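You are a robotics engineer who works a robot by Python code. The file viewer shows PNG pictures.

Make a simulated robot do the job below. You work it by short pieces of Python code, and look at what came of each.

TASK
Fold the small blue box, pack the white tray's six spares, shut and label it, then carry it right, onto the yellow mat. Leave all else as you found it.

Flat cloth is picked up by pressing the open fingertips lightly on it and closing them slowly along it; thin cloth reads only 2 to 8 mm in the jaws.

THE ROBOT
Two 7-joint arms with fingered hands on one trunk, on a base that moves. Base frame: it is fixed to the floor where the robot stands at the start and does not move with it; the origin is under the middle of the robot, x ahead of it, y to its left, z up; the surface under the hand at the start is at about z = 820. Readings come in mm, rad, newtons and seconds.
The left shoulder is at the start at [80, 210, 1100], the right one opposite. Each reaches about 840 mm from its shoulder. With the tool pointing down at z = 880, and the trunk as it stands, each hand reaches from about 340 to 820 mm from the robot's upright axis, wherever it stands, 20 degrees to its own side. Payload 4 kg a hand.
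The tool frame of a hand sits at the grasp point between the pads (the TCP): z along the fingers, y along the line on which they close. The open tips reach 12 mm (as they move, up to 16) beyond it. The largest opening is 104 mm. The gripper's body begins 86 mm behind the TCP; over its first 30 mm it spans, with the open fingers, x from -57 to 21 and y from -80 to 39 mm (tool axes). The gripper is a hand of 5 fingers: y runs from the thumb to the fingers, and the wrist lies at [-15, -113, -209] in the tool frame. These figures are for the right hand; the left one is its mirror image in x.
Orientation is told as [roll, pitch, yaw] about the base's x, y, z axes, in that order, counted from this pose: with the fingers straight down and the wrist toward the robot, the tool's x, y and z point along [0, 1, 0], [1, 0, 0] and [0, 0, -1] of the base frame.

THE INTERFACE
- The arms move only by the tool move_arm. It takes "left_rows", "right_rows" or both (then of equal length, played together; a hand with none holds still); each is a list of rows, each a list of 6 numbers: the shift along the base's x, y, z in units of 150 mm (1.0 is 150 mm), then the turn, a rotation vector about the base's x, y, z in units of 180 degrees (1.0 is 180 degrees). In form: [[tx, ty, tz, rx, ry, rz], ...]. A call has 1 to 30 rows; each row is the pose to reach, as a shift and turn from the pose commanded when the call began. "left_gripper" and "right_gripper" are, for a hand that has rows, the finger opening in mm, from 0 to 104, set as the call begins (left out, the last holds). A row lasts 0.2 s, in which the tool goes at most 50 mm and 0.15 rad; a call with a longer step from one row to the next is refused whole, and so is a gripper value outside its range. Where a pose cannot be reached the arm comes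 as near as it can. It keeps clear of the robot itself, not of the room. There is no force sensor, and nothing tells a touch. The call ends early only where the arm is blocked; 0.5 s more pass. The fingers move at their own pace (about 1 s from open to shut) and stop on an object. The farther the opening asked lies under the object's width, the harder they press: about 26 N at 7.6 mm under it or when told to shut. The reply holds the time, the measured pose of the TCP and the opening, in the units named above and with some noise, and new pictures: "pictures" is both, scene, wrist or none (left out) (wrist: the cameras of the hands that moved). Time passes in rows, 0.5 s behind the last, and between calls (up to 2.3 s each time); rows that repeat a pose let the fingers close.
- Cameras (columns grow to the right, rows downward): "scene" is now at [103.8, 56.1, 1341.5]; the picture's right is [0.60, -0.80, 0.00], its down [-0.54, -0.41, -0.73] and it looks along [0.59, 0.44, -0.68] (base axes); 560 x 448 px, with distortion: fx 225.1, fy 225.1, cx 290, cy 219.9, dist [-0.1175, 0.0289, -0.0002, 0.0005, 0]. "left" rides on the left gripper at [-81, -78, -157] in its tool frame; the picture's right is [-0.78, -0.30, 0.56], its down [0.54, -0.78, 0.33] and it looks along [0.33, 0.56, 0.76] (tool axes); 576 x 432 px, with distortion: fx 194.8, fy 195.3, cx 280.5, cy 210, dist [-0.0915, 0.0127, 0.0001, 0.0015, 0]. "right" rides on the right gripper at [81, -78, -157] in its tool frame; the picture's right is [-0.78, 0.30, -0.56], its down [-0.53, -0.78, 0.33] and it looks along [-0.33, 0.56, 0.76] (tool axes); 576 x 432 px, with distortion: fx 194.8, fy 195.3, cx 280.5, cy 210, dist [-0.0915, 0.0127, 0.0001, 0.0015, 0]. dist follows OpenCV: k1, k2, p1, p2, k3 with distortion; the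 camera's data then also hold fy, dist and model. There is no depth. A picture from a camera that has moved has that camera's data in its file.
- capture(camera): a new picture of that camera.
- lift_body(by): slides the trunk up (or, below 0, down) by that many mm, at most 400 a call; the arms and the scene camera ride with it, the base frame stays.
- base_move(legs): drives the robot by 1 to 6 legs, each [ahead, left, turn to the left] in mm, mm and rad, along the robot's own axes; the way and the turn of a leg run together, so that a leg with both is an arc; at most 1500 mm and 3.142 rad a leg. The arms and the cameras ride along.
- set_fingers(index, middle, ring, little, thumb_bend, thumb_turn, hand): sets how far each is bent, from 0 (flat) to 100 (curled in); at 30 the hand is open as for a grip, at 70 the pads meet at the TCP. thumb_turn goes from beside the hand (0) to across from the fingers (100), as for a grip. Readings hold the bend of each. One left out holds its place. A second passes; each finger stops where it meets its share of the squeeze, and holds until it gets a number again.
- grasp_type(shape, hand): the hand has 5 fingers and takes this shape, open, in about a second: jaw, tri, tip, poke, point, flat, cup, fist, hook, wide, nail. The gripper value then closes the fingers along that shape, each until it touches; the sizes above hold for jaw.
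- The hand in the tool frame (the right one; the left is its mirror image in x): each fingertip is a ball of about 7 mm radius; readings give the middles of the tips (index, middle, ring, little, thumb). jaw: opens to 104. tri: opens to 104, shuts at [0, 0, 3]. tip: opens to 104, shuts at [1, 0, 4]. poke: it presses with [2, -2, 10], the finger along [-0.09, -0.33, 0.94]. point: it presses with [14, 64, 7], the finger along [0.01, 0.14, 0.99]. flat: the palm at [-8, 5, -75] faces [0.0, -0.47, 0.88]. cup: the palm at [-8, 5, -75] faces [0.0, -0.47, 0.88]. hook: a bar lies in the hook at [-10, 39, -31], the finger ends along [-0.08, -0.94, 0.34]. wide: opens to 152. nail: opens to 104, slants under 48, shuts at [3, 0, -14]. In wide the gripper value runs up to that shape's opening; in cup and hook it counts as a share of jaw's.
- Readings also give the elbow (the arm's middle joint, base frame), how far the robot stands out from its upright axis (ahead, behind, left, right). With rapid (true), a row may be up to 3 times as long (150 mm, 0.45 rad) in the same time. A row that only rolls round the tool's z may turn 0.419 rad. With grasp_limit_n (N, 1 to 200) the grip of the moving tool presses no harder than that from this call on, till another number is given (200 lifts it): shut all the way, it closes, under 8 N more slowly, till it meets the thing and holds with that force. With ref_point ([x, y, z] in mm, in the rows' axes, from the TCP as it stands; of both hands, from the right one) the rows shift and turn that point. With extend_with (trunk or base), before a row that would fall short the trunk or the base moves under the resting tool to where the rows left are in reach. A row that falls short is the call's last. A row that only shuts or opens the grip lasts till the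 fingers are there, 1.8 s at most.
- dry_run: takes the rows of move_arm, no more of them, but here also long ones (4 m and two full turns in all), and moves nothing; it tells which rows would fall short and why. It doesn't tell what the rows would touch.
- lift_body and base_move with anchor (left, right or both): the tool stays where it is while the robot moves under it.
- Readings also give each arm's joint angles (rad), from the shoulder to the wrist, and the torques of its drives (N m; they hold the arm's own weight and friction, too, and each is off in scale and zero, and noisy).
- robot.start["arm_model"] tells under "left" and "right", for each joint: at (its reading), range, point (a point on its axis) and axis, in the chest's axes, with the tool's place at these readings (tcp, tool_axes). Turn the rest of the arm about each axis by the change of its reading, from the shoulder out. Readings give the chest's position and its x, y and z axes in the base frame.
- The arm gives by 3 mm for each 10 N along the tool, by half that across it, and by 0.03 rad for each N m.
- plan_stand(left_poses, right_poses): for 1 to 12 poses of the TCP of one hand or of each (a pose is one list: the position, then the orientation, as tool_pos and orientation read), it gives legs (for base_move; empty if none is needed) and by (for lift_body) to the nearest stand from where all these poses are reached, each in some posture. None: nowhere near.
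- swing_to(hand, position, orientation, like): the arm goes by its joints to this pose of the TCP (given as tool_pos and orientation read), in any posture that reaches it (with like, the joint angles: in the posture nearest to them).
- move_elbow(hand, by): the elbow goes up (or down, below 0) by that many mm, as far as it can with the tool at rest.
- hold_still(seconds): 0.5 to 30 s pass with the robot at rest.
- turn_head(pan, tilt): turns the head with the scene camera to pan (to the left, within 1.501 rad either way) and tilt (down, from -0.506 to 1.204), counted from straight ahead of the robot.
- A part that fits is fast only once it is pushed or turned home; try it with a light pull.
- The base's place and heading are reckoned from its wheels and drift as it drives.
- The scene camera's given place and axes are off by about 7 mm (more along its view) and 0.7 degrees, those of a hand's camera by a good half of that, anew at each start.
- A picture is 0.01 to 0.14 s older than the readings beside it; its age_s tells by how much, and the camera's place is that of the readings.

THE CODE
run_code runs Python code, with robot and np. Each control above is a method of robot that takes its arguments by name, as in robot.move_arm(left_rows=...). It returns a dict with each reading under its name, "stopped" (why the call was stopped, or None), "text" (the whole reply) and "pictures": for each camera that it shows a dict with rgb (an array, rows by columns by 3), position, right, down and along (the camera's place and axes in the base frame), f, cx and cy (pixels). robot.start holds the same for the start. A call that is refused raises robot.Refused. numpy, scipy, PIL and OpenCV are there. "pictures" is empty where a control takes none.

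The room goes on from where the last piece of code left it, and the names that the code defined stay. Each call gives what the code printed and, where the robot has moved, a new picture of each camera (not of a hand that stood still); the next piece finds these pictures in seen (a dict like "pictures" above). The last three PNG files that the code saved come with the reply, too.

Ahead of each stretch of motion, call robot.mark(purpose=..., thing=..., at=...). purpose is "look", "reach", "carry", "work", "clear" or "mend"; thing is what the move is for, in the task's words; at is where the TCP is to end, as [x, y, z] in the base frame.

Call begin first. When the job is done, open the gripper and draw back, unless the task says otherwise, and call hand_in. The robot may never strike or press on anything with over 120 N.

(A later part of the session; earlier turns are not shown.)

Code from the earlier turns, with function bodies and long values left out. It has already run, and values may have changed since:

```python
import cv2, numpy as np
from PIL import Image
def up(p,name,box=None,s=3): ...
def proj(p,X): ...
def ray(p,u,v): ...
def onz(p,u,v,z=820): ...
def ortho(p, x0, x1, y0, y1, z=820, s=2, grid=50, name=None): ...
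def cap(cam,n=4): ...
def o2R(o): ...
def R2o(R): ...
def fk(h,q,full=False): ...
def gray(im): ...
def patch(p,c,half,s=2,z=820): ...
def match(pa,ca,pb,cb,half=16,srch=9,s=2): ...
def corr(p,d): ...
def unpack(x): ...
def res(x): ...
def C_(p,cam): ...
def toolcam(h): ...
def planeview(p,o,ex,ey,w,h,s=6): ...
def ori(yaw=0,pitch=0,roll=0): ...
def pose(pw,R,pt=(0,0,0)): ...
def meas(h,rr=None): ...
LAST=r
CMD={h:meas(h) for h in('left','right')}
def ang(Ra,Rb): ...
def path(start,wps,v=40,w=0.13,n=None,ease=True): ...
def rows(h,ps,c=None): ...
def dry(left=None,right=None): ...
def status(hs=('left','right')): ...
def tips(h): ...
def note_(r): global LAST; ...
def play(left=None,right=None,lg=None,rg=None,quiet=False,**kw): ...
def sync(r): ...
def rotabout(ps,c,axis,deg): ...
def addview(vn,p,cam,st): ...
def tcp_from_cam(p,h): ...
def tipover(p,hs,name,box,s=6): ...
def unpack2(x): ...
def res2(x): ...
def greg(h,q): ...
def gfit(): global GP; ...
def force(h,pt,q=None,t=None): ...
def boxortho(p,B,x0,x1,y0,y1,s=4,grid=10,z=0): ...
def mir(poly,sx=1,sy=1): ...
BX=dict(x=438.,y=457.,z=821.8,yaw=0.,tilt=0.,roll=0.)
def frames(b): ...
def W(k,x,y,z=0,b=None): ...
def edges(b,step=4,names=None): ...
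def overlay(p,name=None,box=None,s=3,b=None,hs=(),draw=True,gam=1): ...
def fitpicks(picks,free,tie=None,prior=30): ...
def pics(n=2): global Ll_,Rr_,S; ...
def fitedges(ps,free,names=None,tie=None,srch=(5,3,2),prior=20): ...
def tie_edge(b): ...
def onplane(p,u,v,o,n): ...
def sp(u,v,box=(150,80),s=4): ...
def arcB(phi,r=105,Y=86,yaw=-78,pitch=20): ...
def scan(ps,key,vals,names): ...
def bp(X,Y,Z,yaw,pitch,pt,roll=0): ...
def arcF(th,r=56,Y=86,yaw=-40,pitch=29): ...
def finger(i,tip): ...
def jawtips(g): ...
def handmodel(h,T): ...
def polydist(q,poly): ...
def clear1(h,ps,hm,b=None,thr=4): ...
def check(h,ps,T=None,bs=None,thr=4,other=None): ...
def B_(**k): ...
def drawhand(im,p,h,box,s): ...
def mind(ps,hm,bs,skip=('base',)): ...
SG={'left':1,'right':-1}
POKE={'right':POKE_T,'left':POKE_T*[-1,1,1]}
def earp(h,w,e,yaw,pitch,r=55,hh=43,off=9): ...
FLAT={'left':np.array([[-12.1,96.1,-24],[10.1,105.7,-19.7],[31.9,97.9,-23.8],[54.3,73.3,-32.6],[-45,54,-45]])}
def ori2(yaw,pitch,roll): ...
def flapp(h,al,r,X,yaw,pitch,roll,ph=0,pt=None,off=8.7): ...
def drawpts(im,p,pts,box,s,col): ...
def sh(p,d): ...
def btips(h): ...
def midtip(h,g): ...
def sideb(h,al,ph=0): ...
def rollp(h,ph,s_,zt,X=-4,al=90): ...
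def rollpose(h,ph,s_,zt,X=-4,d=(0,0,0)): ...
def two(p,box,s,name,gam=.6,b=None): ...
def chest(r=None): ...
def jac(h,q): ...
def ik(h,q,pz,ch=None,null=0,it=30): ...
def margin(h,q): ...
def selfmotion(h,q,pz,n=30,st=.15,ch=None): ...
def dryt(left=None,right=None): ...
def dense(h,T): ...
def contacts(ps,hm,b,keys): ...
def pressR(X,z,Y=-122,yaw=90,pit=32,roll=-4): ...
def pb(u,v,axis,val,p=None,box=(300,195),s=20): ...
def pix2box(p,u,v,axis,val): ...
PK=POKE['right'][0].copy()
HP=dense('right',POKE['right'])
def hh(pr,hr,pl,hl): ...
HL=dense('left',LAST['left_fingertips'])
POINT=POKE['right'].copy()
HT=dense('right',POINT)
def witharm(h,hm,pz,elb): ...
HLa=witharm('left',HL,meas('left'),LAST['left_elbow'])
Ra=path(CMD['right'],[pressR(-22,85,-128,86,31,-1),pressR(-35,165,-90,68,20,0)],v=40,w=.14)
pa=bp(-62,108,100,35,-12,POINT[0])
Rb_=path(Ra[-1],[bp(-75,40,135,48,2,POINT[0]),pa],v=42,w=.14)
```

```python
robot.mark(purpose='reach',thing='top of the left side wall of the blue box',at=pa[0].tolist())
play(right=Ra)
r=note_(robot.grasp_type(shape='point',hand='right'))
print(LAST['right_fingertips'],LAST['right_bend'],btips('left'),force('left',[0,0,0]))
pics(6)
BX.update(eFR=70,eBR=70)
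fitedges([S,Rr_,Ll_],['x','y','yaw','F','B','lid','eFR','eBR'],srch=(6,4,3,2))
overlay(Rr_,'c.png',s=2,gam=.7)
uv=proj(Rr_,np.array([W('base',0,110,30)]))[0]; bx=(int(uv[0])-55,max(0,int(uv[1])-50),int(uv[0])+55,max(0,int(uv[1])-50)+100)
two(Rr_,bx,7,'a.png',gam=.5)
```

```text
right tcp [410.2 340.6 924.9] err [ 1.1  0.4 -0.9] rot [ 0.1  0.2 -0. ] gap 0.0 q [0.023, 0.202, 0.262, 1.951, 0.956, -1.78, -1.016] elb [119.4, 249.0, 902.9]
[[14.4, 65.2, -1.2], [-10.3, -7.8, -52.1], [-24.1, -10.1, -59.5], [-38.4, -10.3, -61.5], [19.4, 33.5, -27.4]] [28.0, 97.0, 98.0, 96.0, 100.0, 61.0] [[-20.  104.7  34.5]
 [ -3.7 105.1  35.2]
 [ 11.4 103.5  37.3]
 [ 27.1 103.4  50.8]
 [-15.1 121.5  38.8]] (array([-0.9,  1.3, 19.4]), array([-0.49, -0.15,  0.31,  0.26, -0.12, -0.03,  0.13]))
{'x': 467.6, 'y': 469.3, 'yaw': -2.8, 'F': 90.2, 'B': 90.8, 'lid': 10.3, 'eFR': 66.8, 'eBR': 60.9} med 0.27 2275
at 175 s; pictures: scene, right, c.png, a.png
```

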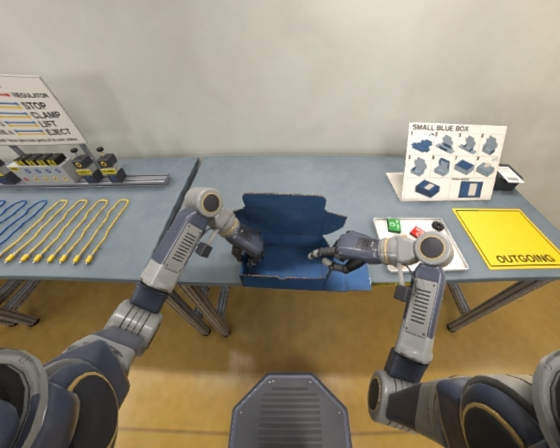

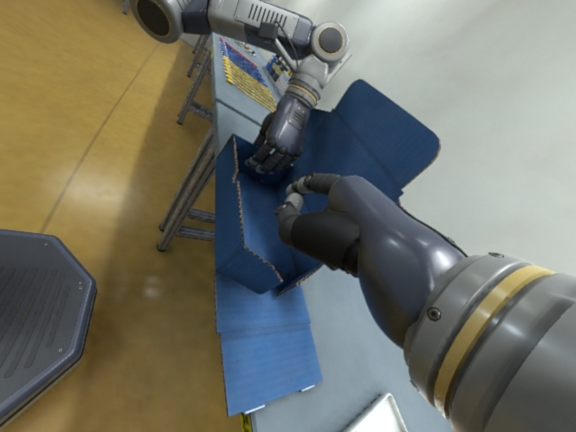

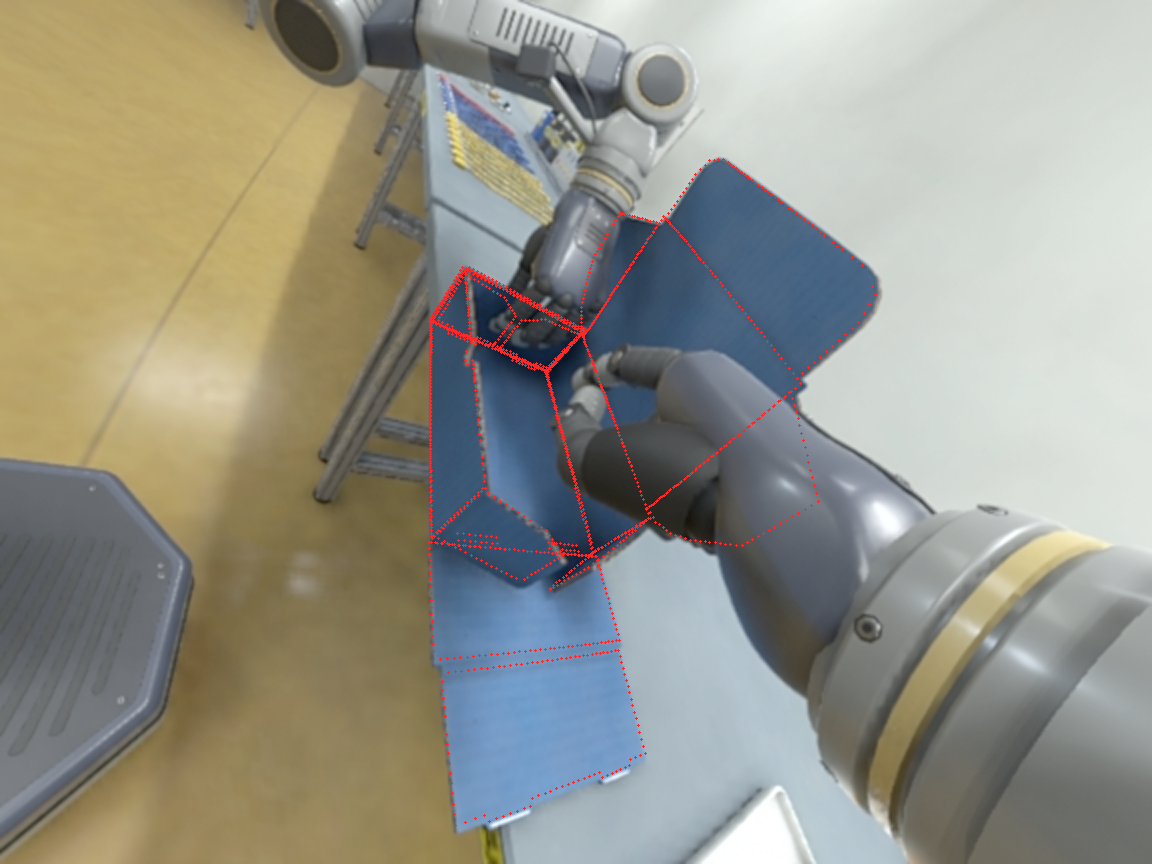

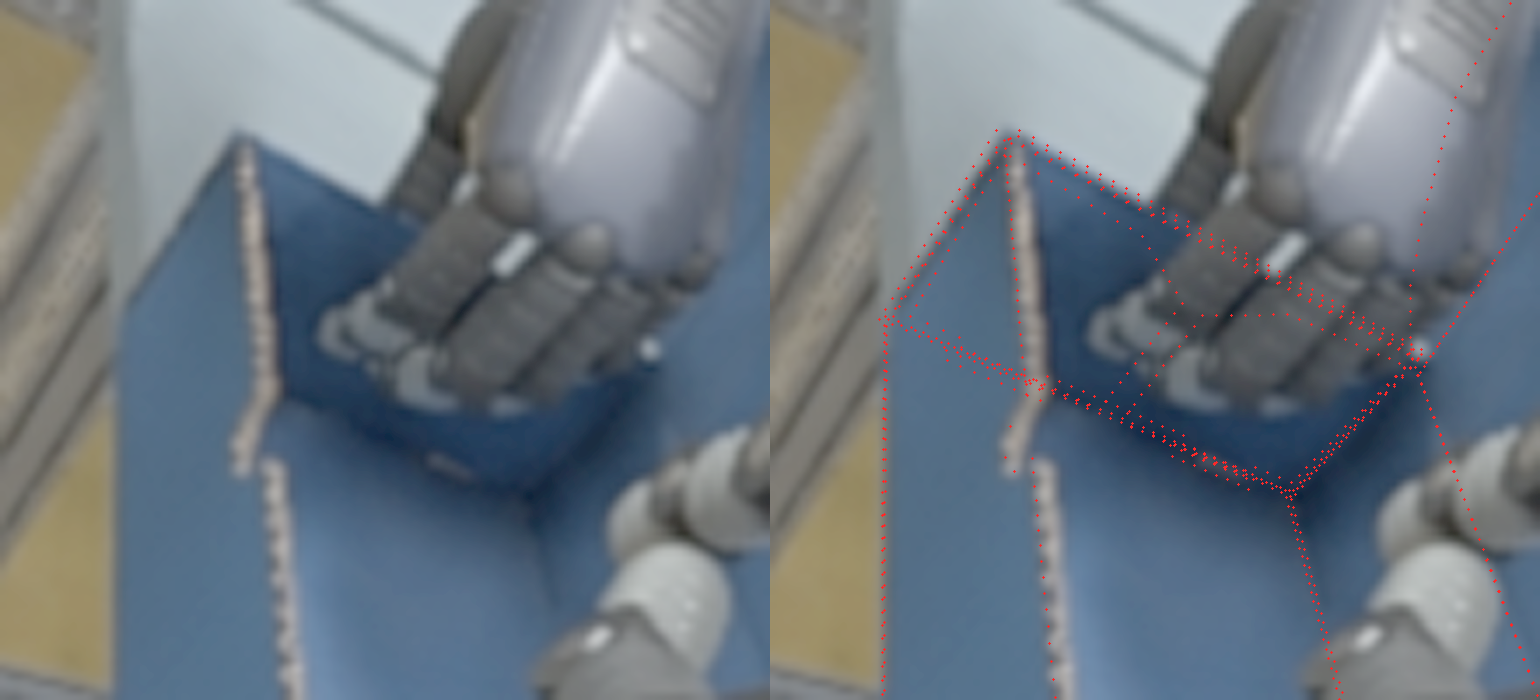

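```python
POINT[0]=LAST['right_fingertips'][0]
pa=bp(-59,109.5,92,35,-12,POINT[0])
Rb_=path(CMD['right'],[bp(-75,40,132,48,2,POINT[0]),bp(-63,102,108,36,-11,POINT[0]),pa],v=42,w=.14)
check('right',Rb_,T=POINT,thr=8,other=([meas('left')],None))
play(right=Rb_)
print(LAST['right_fingertips'],btips('right')[0])
pics(4)
fitedges([S,Rr_,Ll_],['x','y','yaw','F','B','lid','eFR','eBR'],srch=(3,2))
print(btips('right')[0])
Image.fromarray(overlay(Ll_,None,(250,140,370,260),8,gam=.6,hs=('right',))).save('c.png')
uv=proj(Rr_,np.array([W('base',-40,110,50)]))[0]; bx=(int(uv[0])-70,max(0,int(uv[1])-60),int(uv[0])+70,max(0,int(uv[1])-60)+120)
Image.fromarray(overlay(Rr_,None,bx,8,gam=.6,hs=('right',))).save('a.png')
```

```text
r 5 {'hand': ('idxM', 'palm', 19)}
r 6 {'hand': ('idxP', 'palm', 14)}
right tcp [369.4 533.5 927.7] err [ 2.2 -1.5  1.2] rot [0.1 0.2 0.2] gap 95.8 q [-0.646, 0.557, -0.176, 1.785, -0.01, -1.911, 0.248] elb [194.7, 324.9, 935.9]
[[13.6, 63.2, -0.1], [-9.8, -6.7, -57.1], [-23.9, -10.0, -62.0], [-37.7, -9.3, -66.8], [18.4, 31.0, -26.4]] [-58.3 106.4  92.4]
{'x': 467.1, 'y': 469.2, 'yaw': -3.0, 'F': 89.9, 'B': 89.8, 'lid': 12.1, 'eFR': 63.4, 'eBR': 59.7} med 0.33 1444
[-58.1 106.3  92.4]
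at 178 s; pictures: scene, right, c.png, a.png
```

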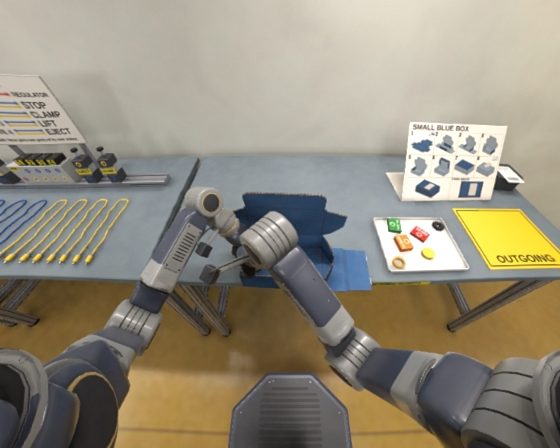

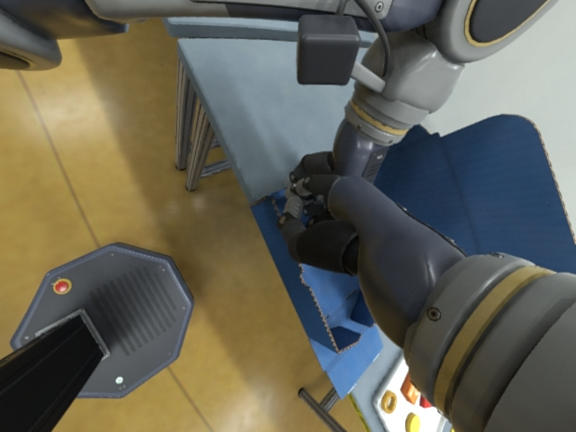

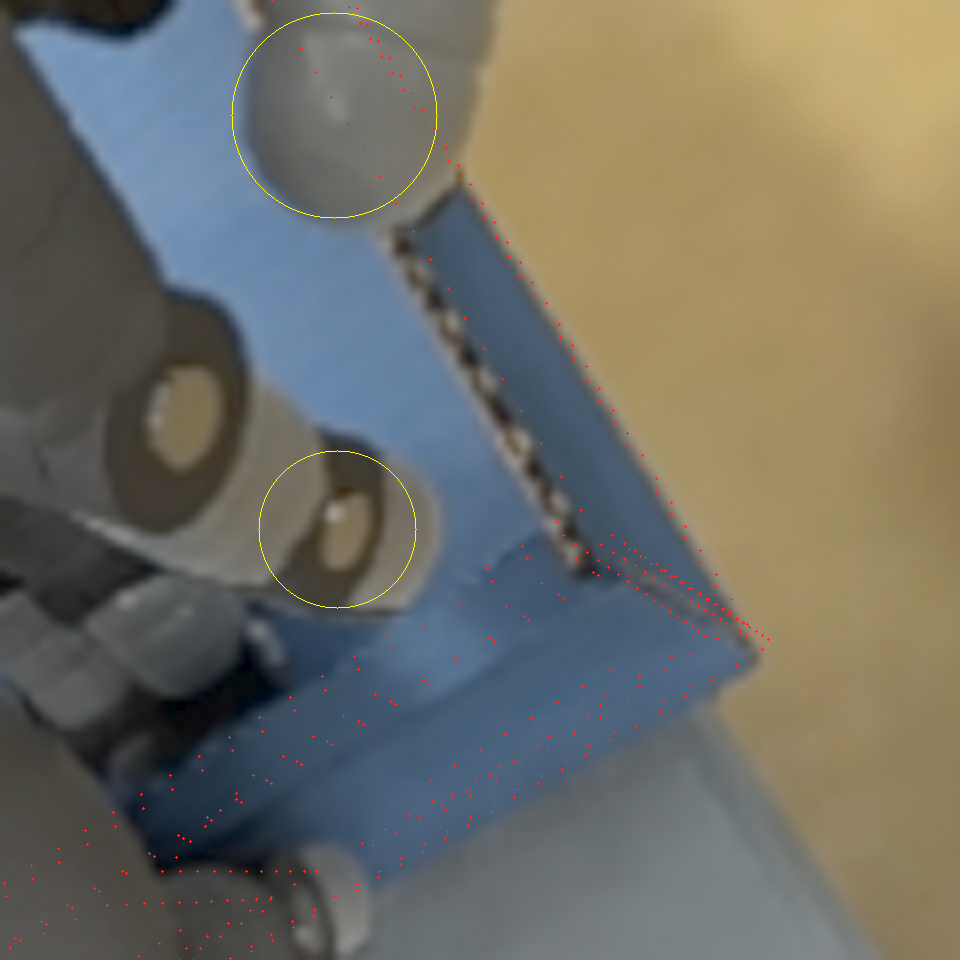

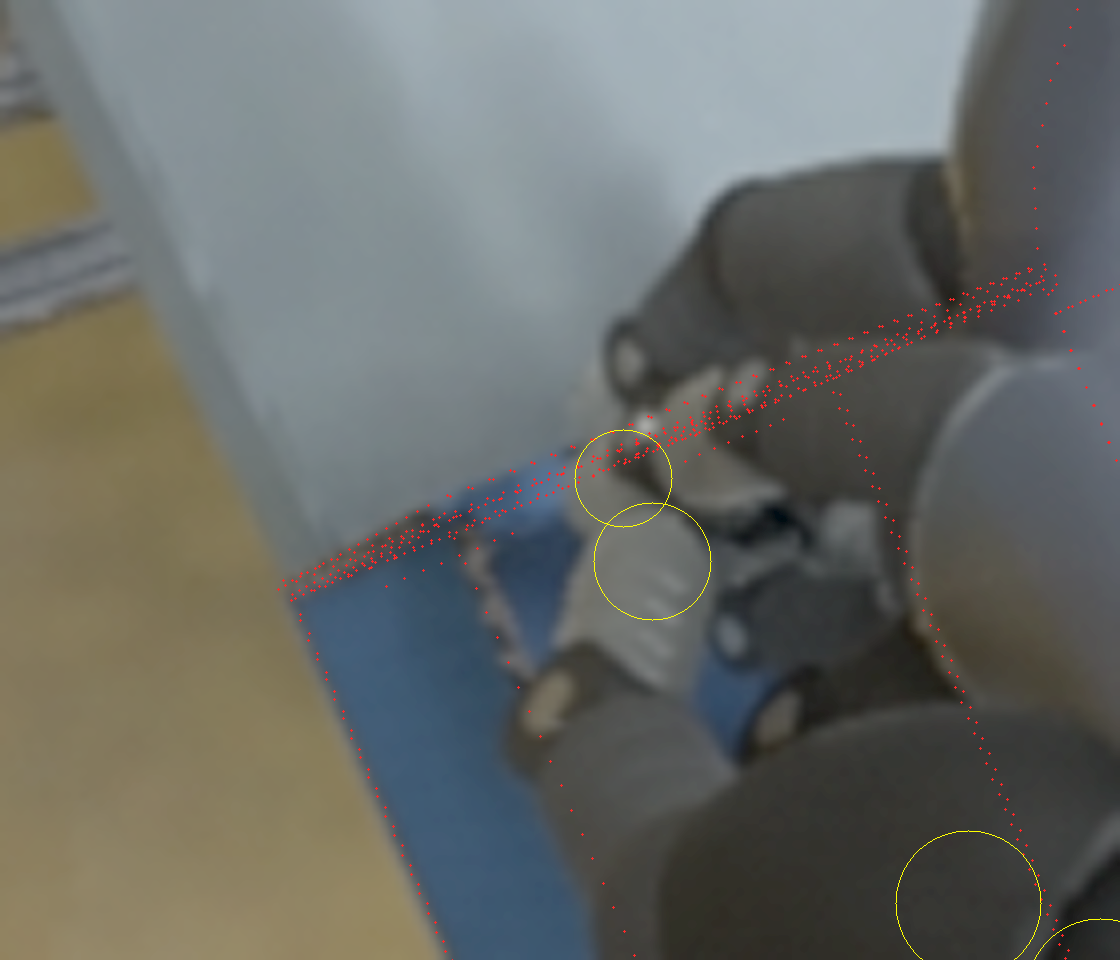

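```python
POINT[:]=np.array(LAST['right_fingertips']); 
off=-(meas('right')[0]-CMD['right'][0])*[1,1,0]
R=path(CMD['right'],[sh(bp(-56,111,84,35,-12,POINT[0]),off),sh(bp(-56,111,76,35,-12,POINT[0]),off)],n=3,ease=False)
robot.mark(purpose='work',thing='press the top of the left side wall down, tabs into their slots',at=R[-1][0].tolist())
play(right=R)
print(LAST['right_fingertips'][0],btips('right')[0],force('right',POINT[0]))
R=path(CMD['right'],[sh(bp(-56,110.5,63,35,-12,POINT[0]),off)],n=4,ease=False); R+=[R[-1]]*2
play(right=R,left=[CMD['left']]*6,lg=0,grasp_limit_n=13)
print(LAST['right_fingertips'][0],btips('right')[0],force('right',POINT[0]))
print(LAST['left_finger_gap'],btips('left'),force('left',[0,0,0]))
pics(4)
Image.fromarray(overlay(Ll_,None,(250,140,370,260),8,gam=.6,hs=('right',))).save('c.png')
Image.fromarray(overlay(Rr_,None,bx,8,gam=.6,hs=('right',))).save('a.png')
```

```text
right tcp [369.8 539.  913.4] err [ 0.5 -0.9  2.2] rot [-0.   0.2 -0.2] gap 95.8 q [-0.651, 0.529, -0.182, 1.761, -0.021, -1.862, 0.265] elb [189.0, 319.4, 929.5]
[13.6, 63.2, -0.1] [-57.6 111.4  78.1] (array([-1. , -0.9,  1.4]), array([-0.27,  0.8 , -0.35, -0.73, -0.07, -0.09, -0.09]))
left tcp [459.2 579.3 860.2] err [-0.7 -1.3  6.9] rot [-0.4 -0.  -0.2] gap 8.0 q [0.541, 0.728, -0.901, 1.48, 1.004, -1.731, -1.08] elb [230.8, 773.8, 966.9]
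right tcp [369.6 541.  906. ] err [0.3 1.6 7.8] rot [ 1.9 -1.4  0.2] gap 0.0 q [-0.648, 0.487, -0.185, 1.78, -0.024, -1.801, 0.264] elb [178.8, 314.6, 926.3]
[14.6, 64.2, -1.1] [-57.6 115.5  74.1] (array([-1.9,  1.7, 13.3]), array([-0.65,  0.42, -0.29, -0.35, -0.15, -0.06,  0.01]))
8.0 [[-19.8 104.7  33.7]
 [ -2.9 103.4  33.6]
 [ 13.  102.4  36.5]
 [ 27.9 101.6  49.3]
 [-14.2 122.3  38.4]] (array([ 2.2, -2. , 15. ]), array([-0.64,  0.05,  0.14,  0.15, -0.13, -0.04,  0.17]))
at 180 s; pictures: scene, right, c.png, a.png
```

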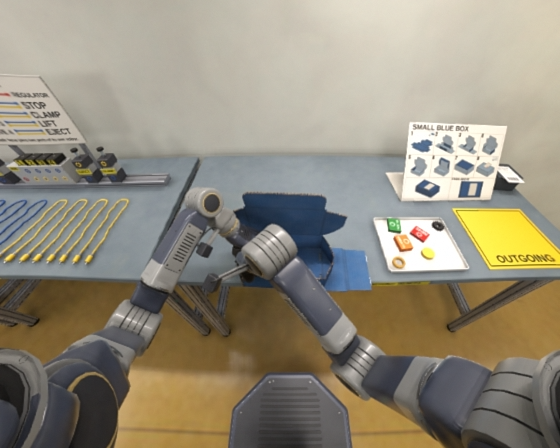

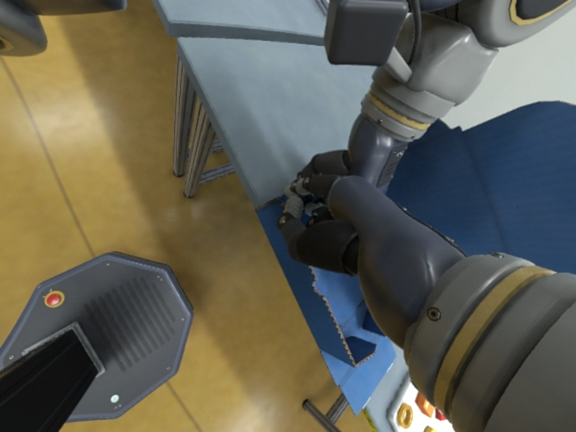

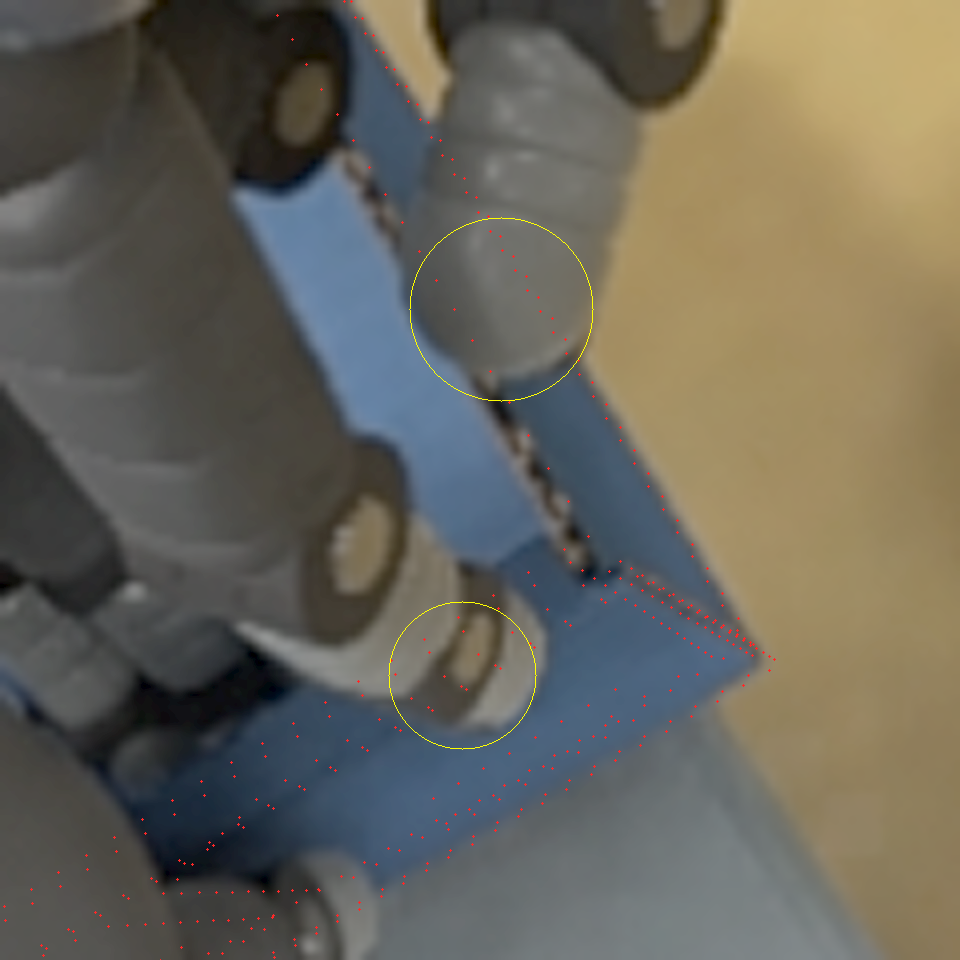

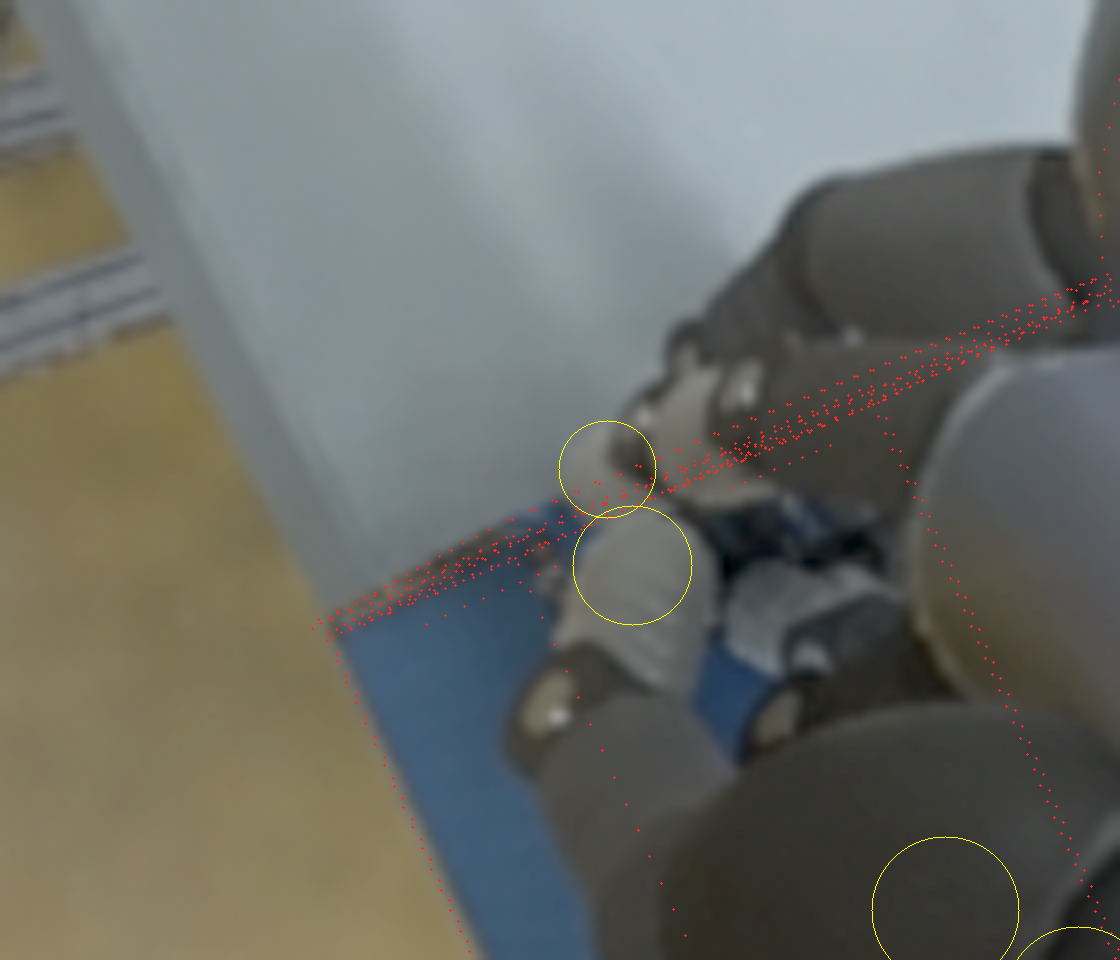

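```python
R=path(CMD['right'],[sh(bp(-56,103,63,35,-12,POINT[0]),off),sh(bp(-56.5,101.5,58,35,-12,POINT[0]),off)],n=5,ease=False); R+=[R[-1]]
play(right=R)
print(LAST['right_fingertips'][0],btips('right')[0],force('right',POINT[0]))
print(LAST['left_finger_gap'],btips('left'),force('left',[0,0,0]))
pics(6)
Image.fromarray(overlay(Ll_,None,(280,170,360,250),12,gam=.6,hs=('right',),draw=False)).save('c.png')
Image.fromarray(overlay(Rr_,None,bx,8,gam=.6,hs=('right',))).save('a.png')
```

```text
right tcp [367.9 536.7 903.8] err [-0.5  6.2 10.6] rot [ 2.6 -2.   1.2] gap 0.0 q [-0.63, 0.456, -0.182, 1.812, -0.012, -1.777, 0.237] elb [171.4, 308.0, 923.1]
[16.0, 65.7, -2.6] [-59.2 114.1  74.4] (array([-3.2,  8.4, 18.7]), array([-1.46,  0.23,  0.22, -0.17, -0.25, -0.05,  0.04]))
8.0 [[-19.7 103.6  33.6]
 [ -2.9 103.5  32.8]
 [ 13.3 103.4  35.8]
 [ 27.8 101.9  49. ]
 [-13.4 121.1  37.5]] (array([ 3.3, -3.5, 13.1]), array([-0.51, -0.12,  0.35,  0.16, -0.11, -0.03,  0.15]))
at 182 s; pictures: scene, right, c.png, a.png
```

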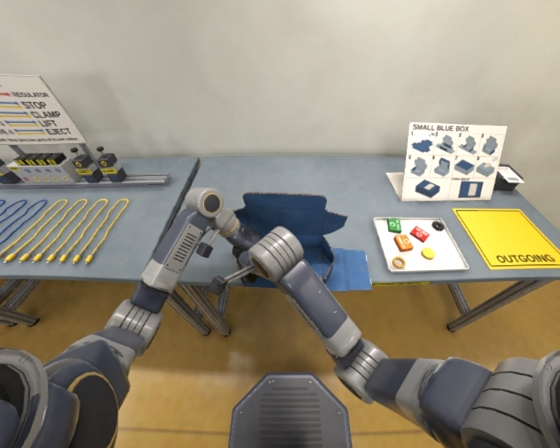

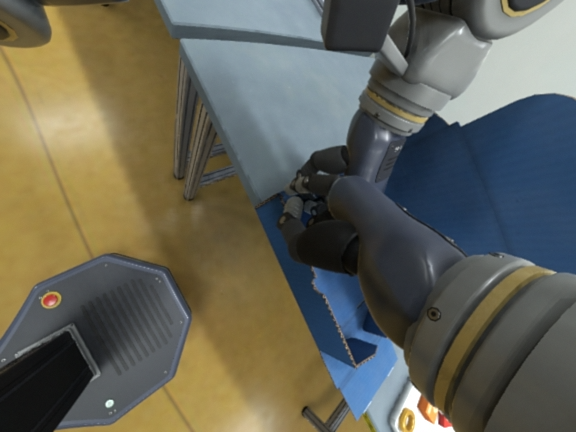

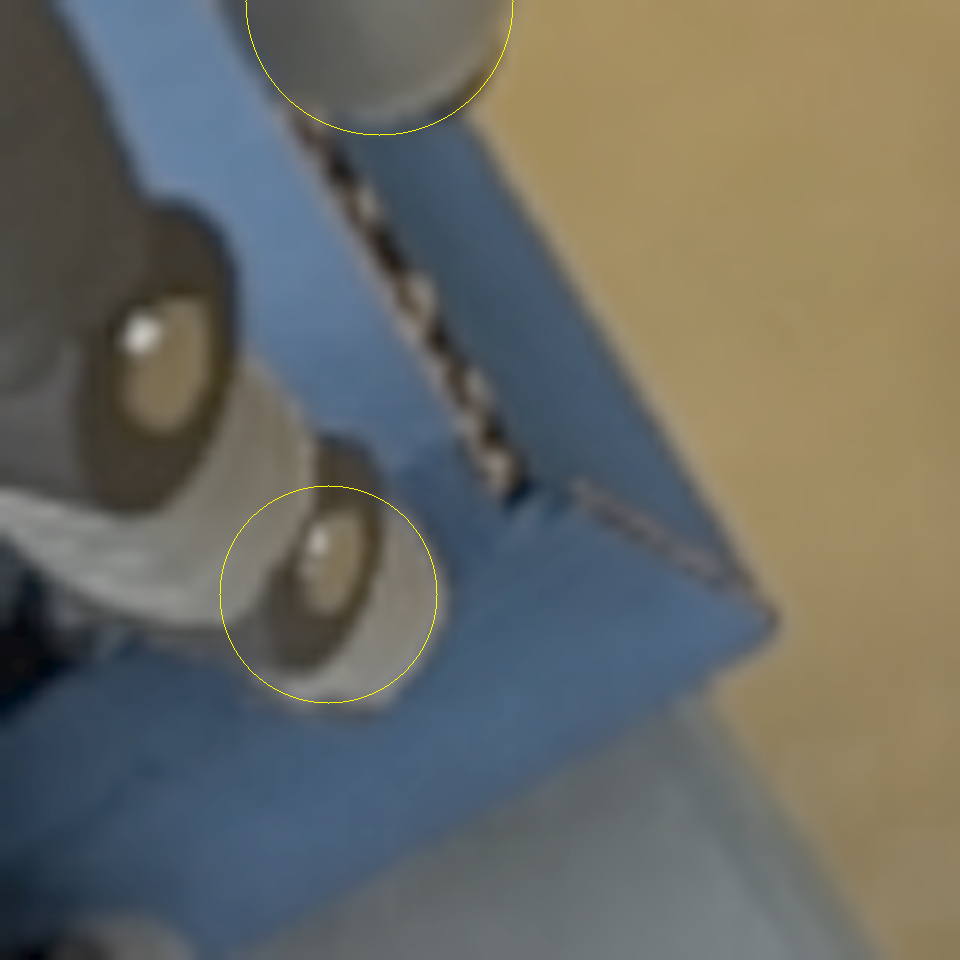

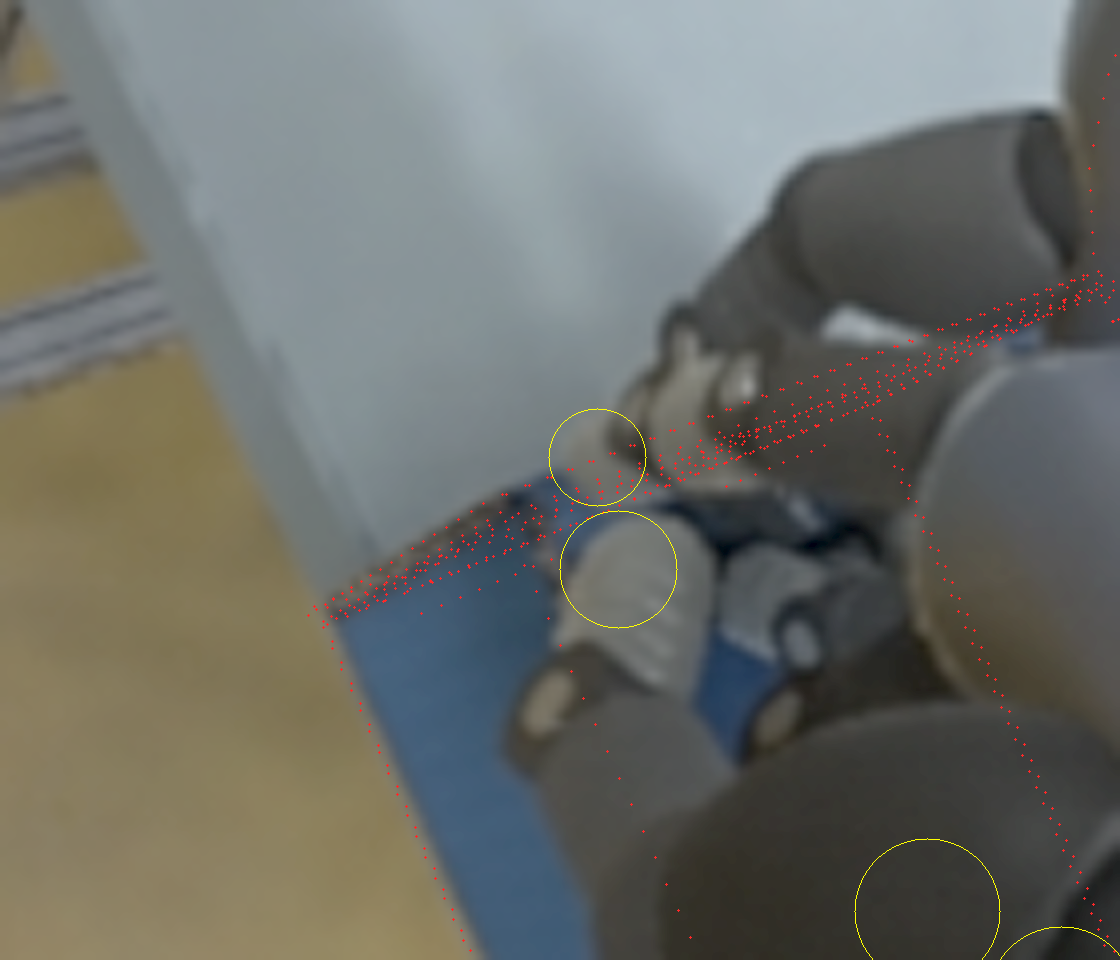

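```python
tp=lambda Y,z: sh(bp(-56,Y,z,35,-12,POINT[0]),off)
R=[tp(107,70),tp(109,79),tp(108.5,80),tp(108,75),tp(107.3,70)]
play(right=R,quiet=True)
print(LAST['right_fingertips'][0],btips('right')[0],force('right',POINT[0]))
R=[tp(106,65),tp(104.8,60),tp(103.8,56),tp(103.8,56),tp(103.8,56)]
play(right=R)
print(LAST['right_fingertips'][0],btips('right')[0],force('right',POINT[0]))
print(LAST['left_finger_gap'],btips('left'),force('left',[0,0,0]))
pics(6)
Image.fromarray(overlay(Ll_,None,(280,170,360,250),12,gam=.6,hs=('right',),draw=False)).save('c.png')
Image.fromarray(overlay(Rr_,None,bx,8,gam=.6,hs=('right',))).save('a.png')
```

```text
[11.4, 59.9, 0.8] [-59.2 101.9  72.3] (array([-1.2, -3.8,  2.4]), array([ 0.09,  0.88, -0.4 , -0.78, -0.  , -0.1 , -0.11]))
right tcp [369.8 528.6 891.9] err [ 0.8 -4.1  0.7] rot [ 0.   0.1 -0.6] gap 0.0 q [-0.632, 0.461, -0.183, 1.775, -0.03, -1.805, 0.255] elb [172.8, 308.6, 924.2]
[14.4, 63.7, -0.7] [-56.7 101.7  57.2] (array([-0.3, -3.5,  0.7]), array([ 0.2 ,  0.72, -0.47, -0.6 ,  0.01, -0.08, -0.06]))
8.7 [[-18.9 103.7  32.3]
 [ -2.1 103.4  32.7]
 [ 14.4 103.1  35.7]
 [ 28.6 101.9  47.5]
 [-13.3 123.2  36.8]] (array([ 1.4,  0.4, 12.2]), array([-0.56, -0.1 ,  0.36,  0.14, -0.12, -0.03,  0.19]))
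at 185 s; pictures: scene, right, c.png, a.png
```

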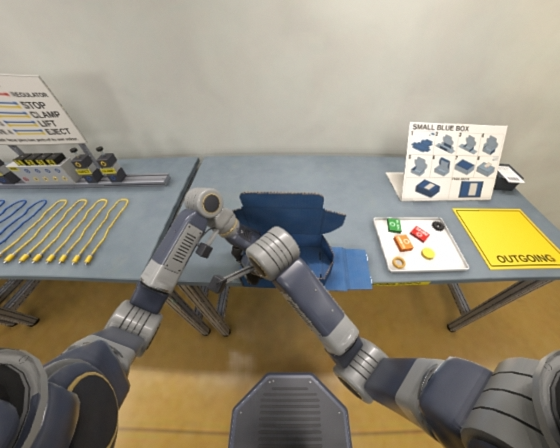

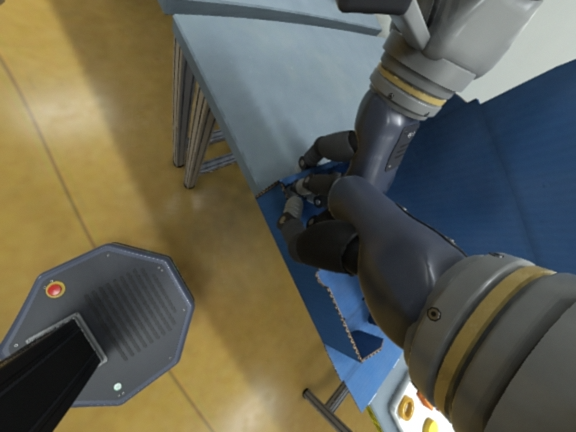

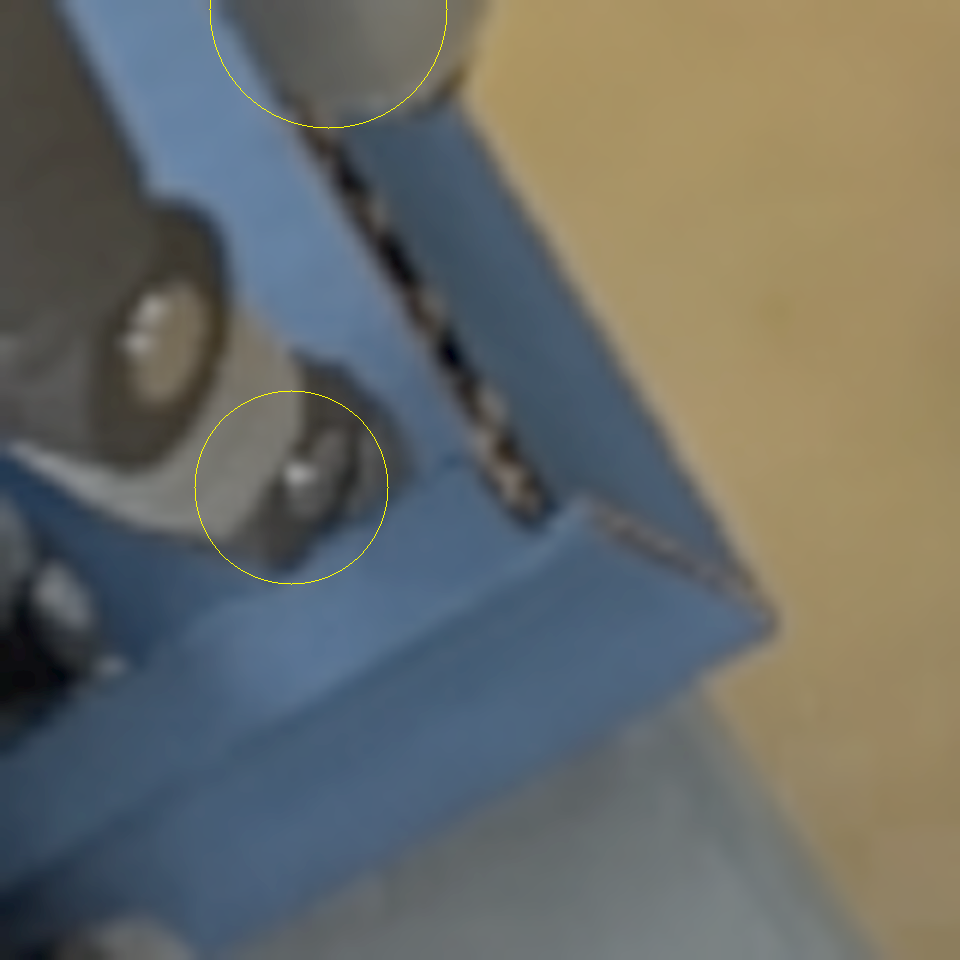

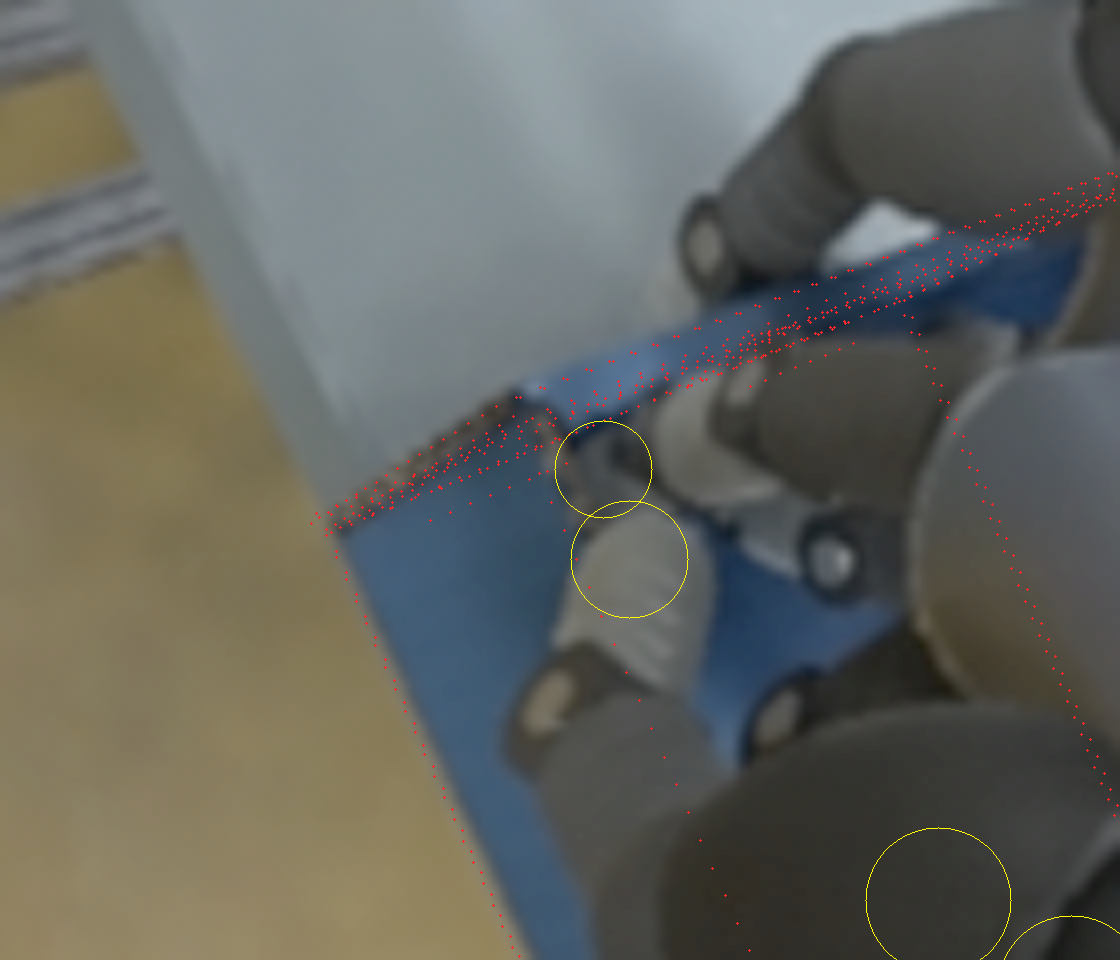

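```python
pics(10)
Rb,tb=frames(BX)['base']
print('cams',((Rr_['position']-tb)@Rb).round(0),((Ll_['position']-tb)@Rb).round(0))
def rect(p,plane,val,a0,a1,b0,b1,s=10,gam=.6):
    Rb,tb=frames(BX)['base']; A,B=np.meshgrid(np.arange(a0,a1,1/s),np.arange(b1,b0,-1/s)); V=np.full_like(A,val)
    Q={'z':(A,B,V),'Y':(A,V,B),'X':(V,A,B)}[plane]; Q=np.stack(Q,-1).reshape(-1,3)@Rb.T+tb
    uv=proj(p,Q).astype(np.float32).reshape(A.shape+(2,)); im=cv2.remap(p['rgb'],uv[...,0],uv[...,1],cv2.INTER_CUBIC)
    im=(255*(im/255.)**gam).astype(np.uint8).copy()
    for a in range(int(np.ceil(a0/10))*10,int(a1),10): cv2.line(im,(int((a-a0)*s),0),(int((a-a0)*s),10),(255,0,0),1); cv2.putText(im,str(a),(int((a-a0)*s)+2,22),0,.45,(255,0,0),1)
    for b in range(int(np.ceil(b0/5))*5,int(b1),5): cv2.line(im,(0,int((b1-b)*s)),(10,int((b1-b)*s)),(255,0,0),1); cv2.putText(im,str(b),(12,int((b1-b)*s)+4),0,.45,(255,0,0),1)
    return im
Image.fromarray(np.vstack([rect(p,'z',68.5,-90,30,95,130) for p in (Rr_,Ll_)])).save('a.png')
```

```text
cams [-184.   97.  241.] [-97. 159. 211.]
at 185 s; pictures: a.png
```

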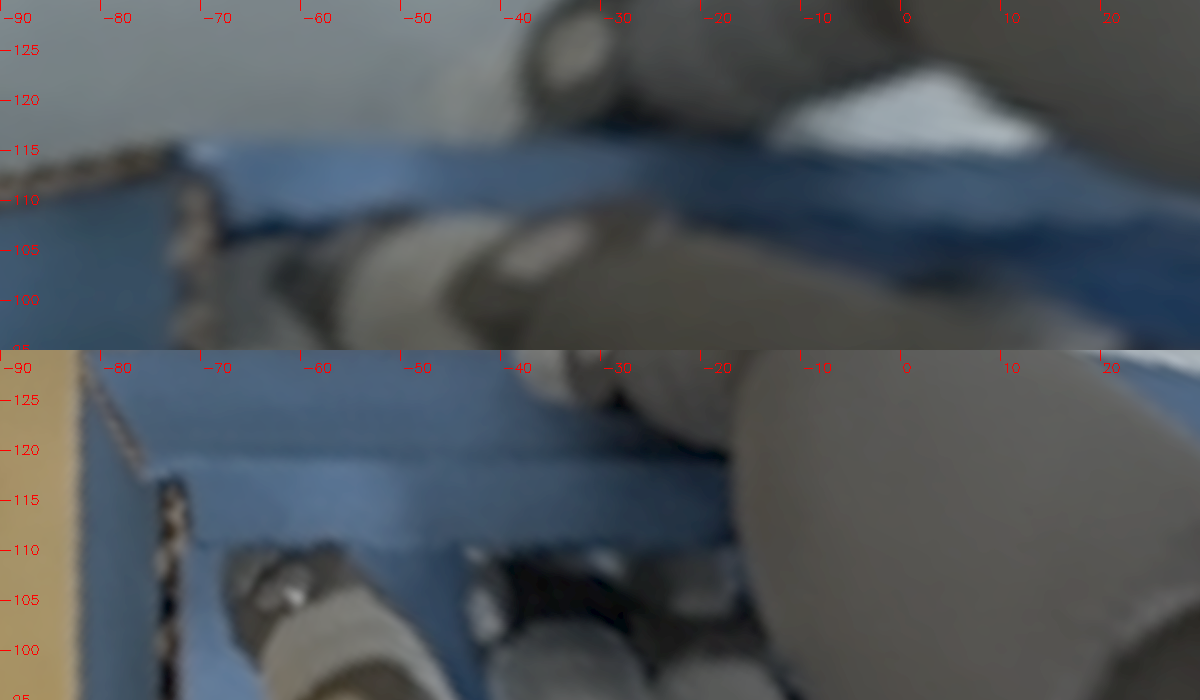

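```python
R=[tp(102,66),tp(102,80),tp(107,88),tp(110,86)]
L=path(CMD['left'],[bp(-13.5,111.5,36,-90,-12,(0,0,0))],n=2,ease=False)
robot.mark(purpose='work',thing='check that the left inner wall holds in its slots',at=L[-1][0].tolist())
play(right=R,left=L,lg=22,grasp_limit_n=200)
print(btips('right')[0],force('right',POINT[0]))
print(LAST['left_finger_gap'],btips('left'),force('left',[0,0,0]))
pics(8)
Image.fromarray(np.vstack([rect(p,'z',68.5,-90,30,85,130) for p in (Rr_,Ll_)])).save('a.png')
Image.fromarray(overlay(Rr_,None,bx,8,gam=.6,draw=False)).save('c.png')
```

```text
left tcp [457.4 583.3 858.6] err [-1.9  2.2  0.3] rot [-0.5  0.4  0. ] gap 23.8 q [0.55, 0.721, -0.901, 1.491, 1.002, -1.742, -1.08] elb [229.1, 773.8, 966.0]
right tcp [367.7 536.7 921.4] err [-1.5 -2.1  0.2] rot [ 0.   0.2 -0.1] gap 96.0 q [-0.649, 0.541, -0.183, 1.78, -0.017, -1.892, 0.265] elb [190.9, 324.2, 935.6]
[-59.5 109.   86.2] (array([-0.6, -0.9, -0.2]), array([ 0.12,  0.5 , -0.44, -0.45, -0.01, -0.05, -0.07]))
23.8 [[-21.8  95.2  27.2]
 [ -5.1  94.5  27.6]
 [ 11.7  96.8  32.9]
 [ 27.9  91.7  44. ]
 [-14.7 133.2  37.5]] (array([ 0.6, -0.7, -0.9]), array([-0.48,  0.05,  0.15,  0.03, -0.09, -0.02,  0.18]))
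at 186 s; pictures: scene, right, left, a.png, c.png
```

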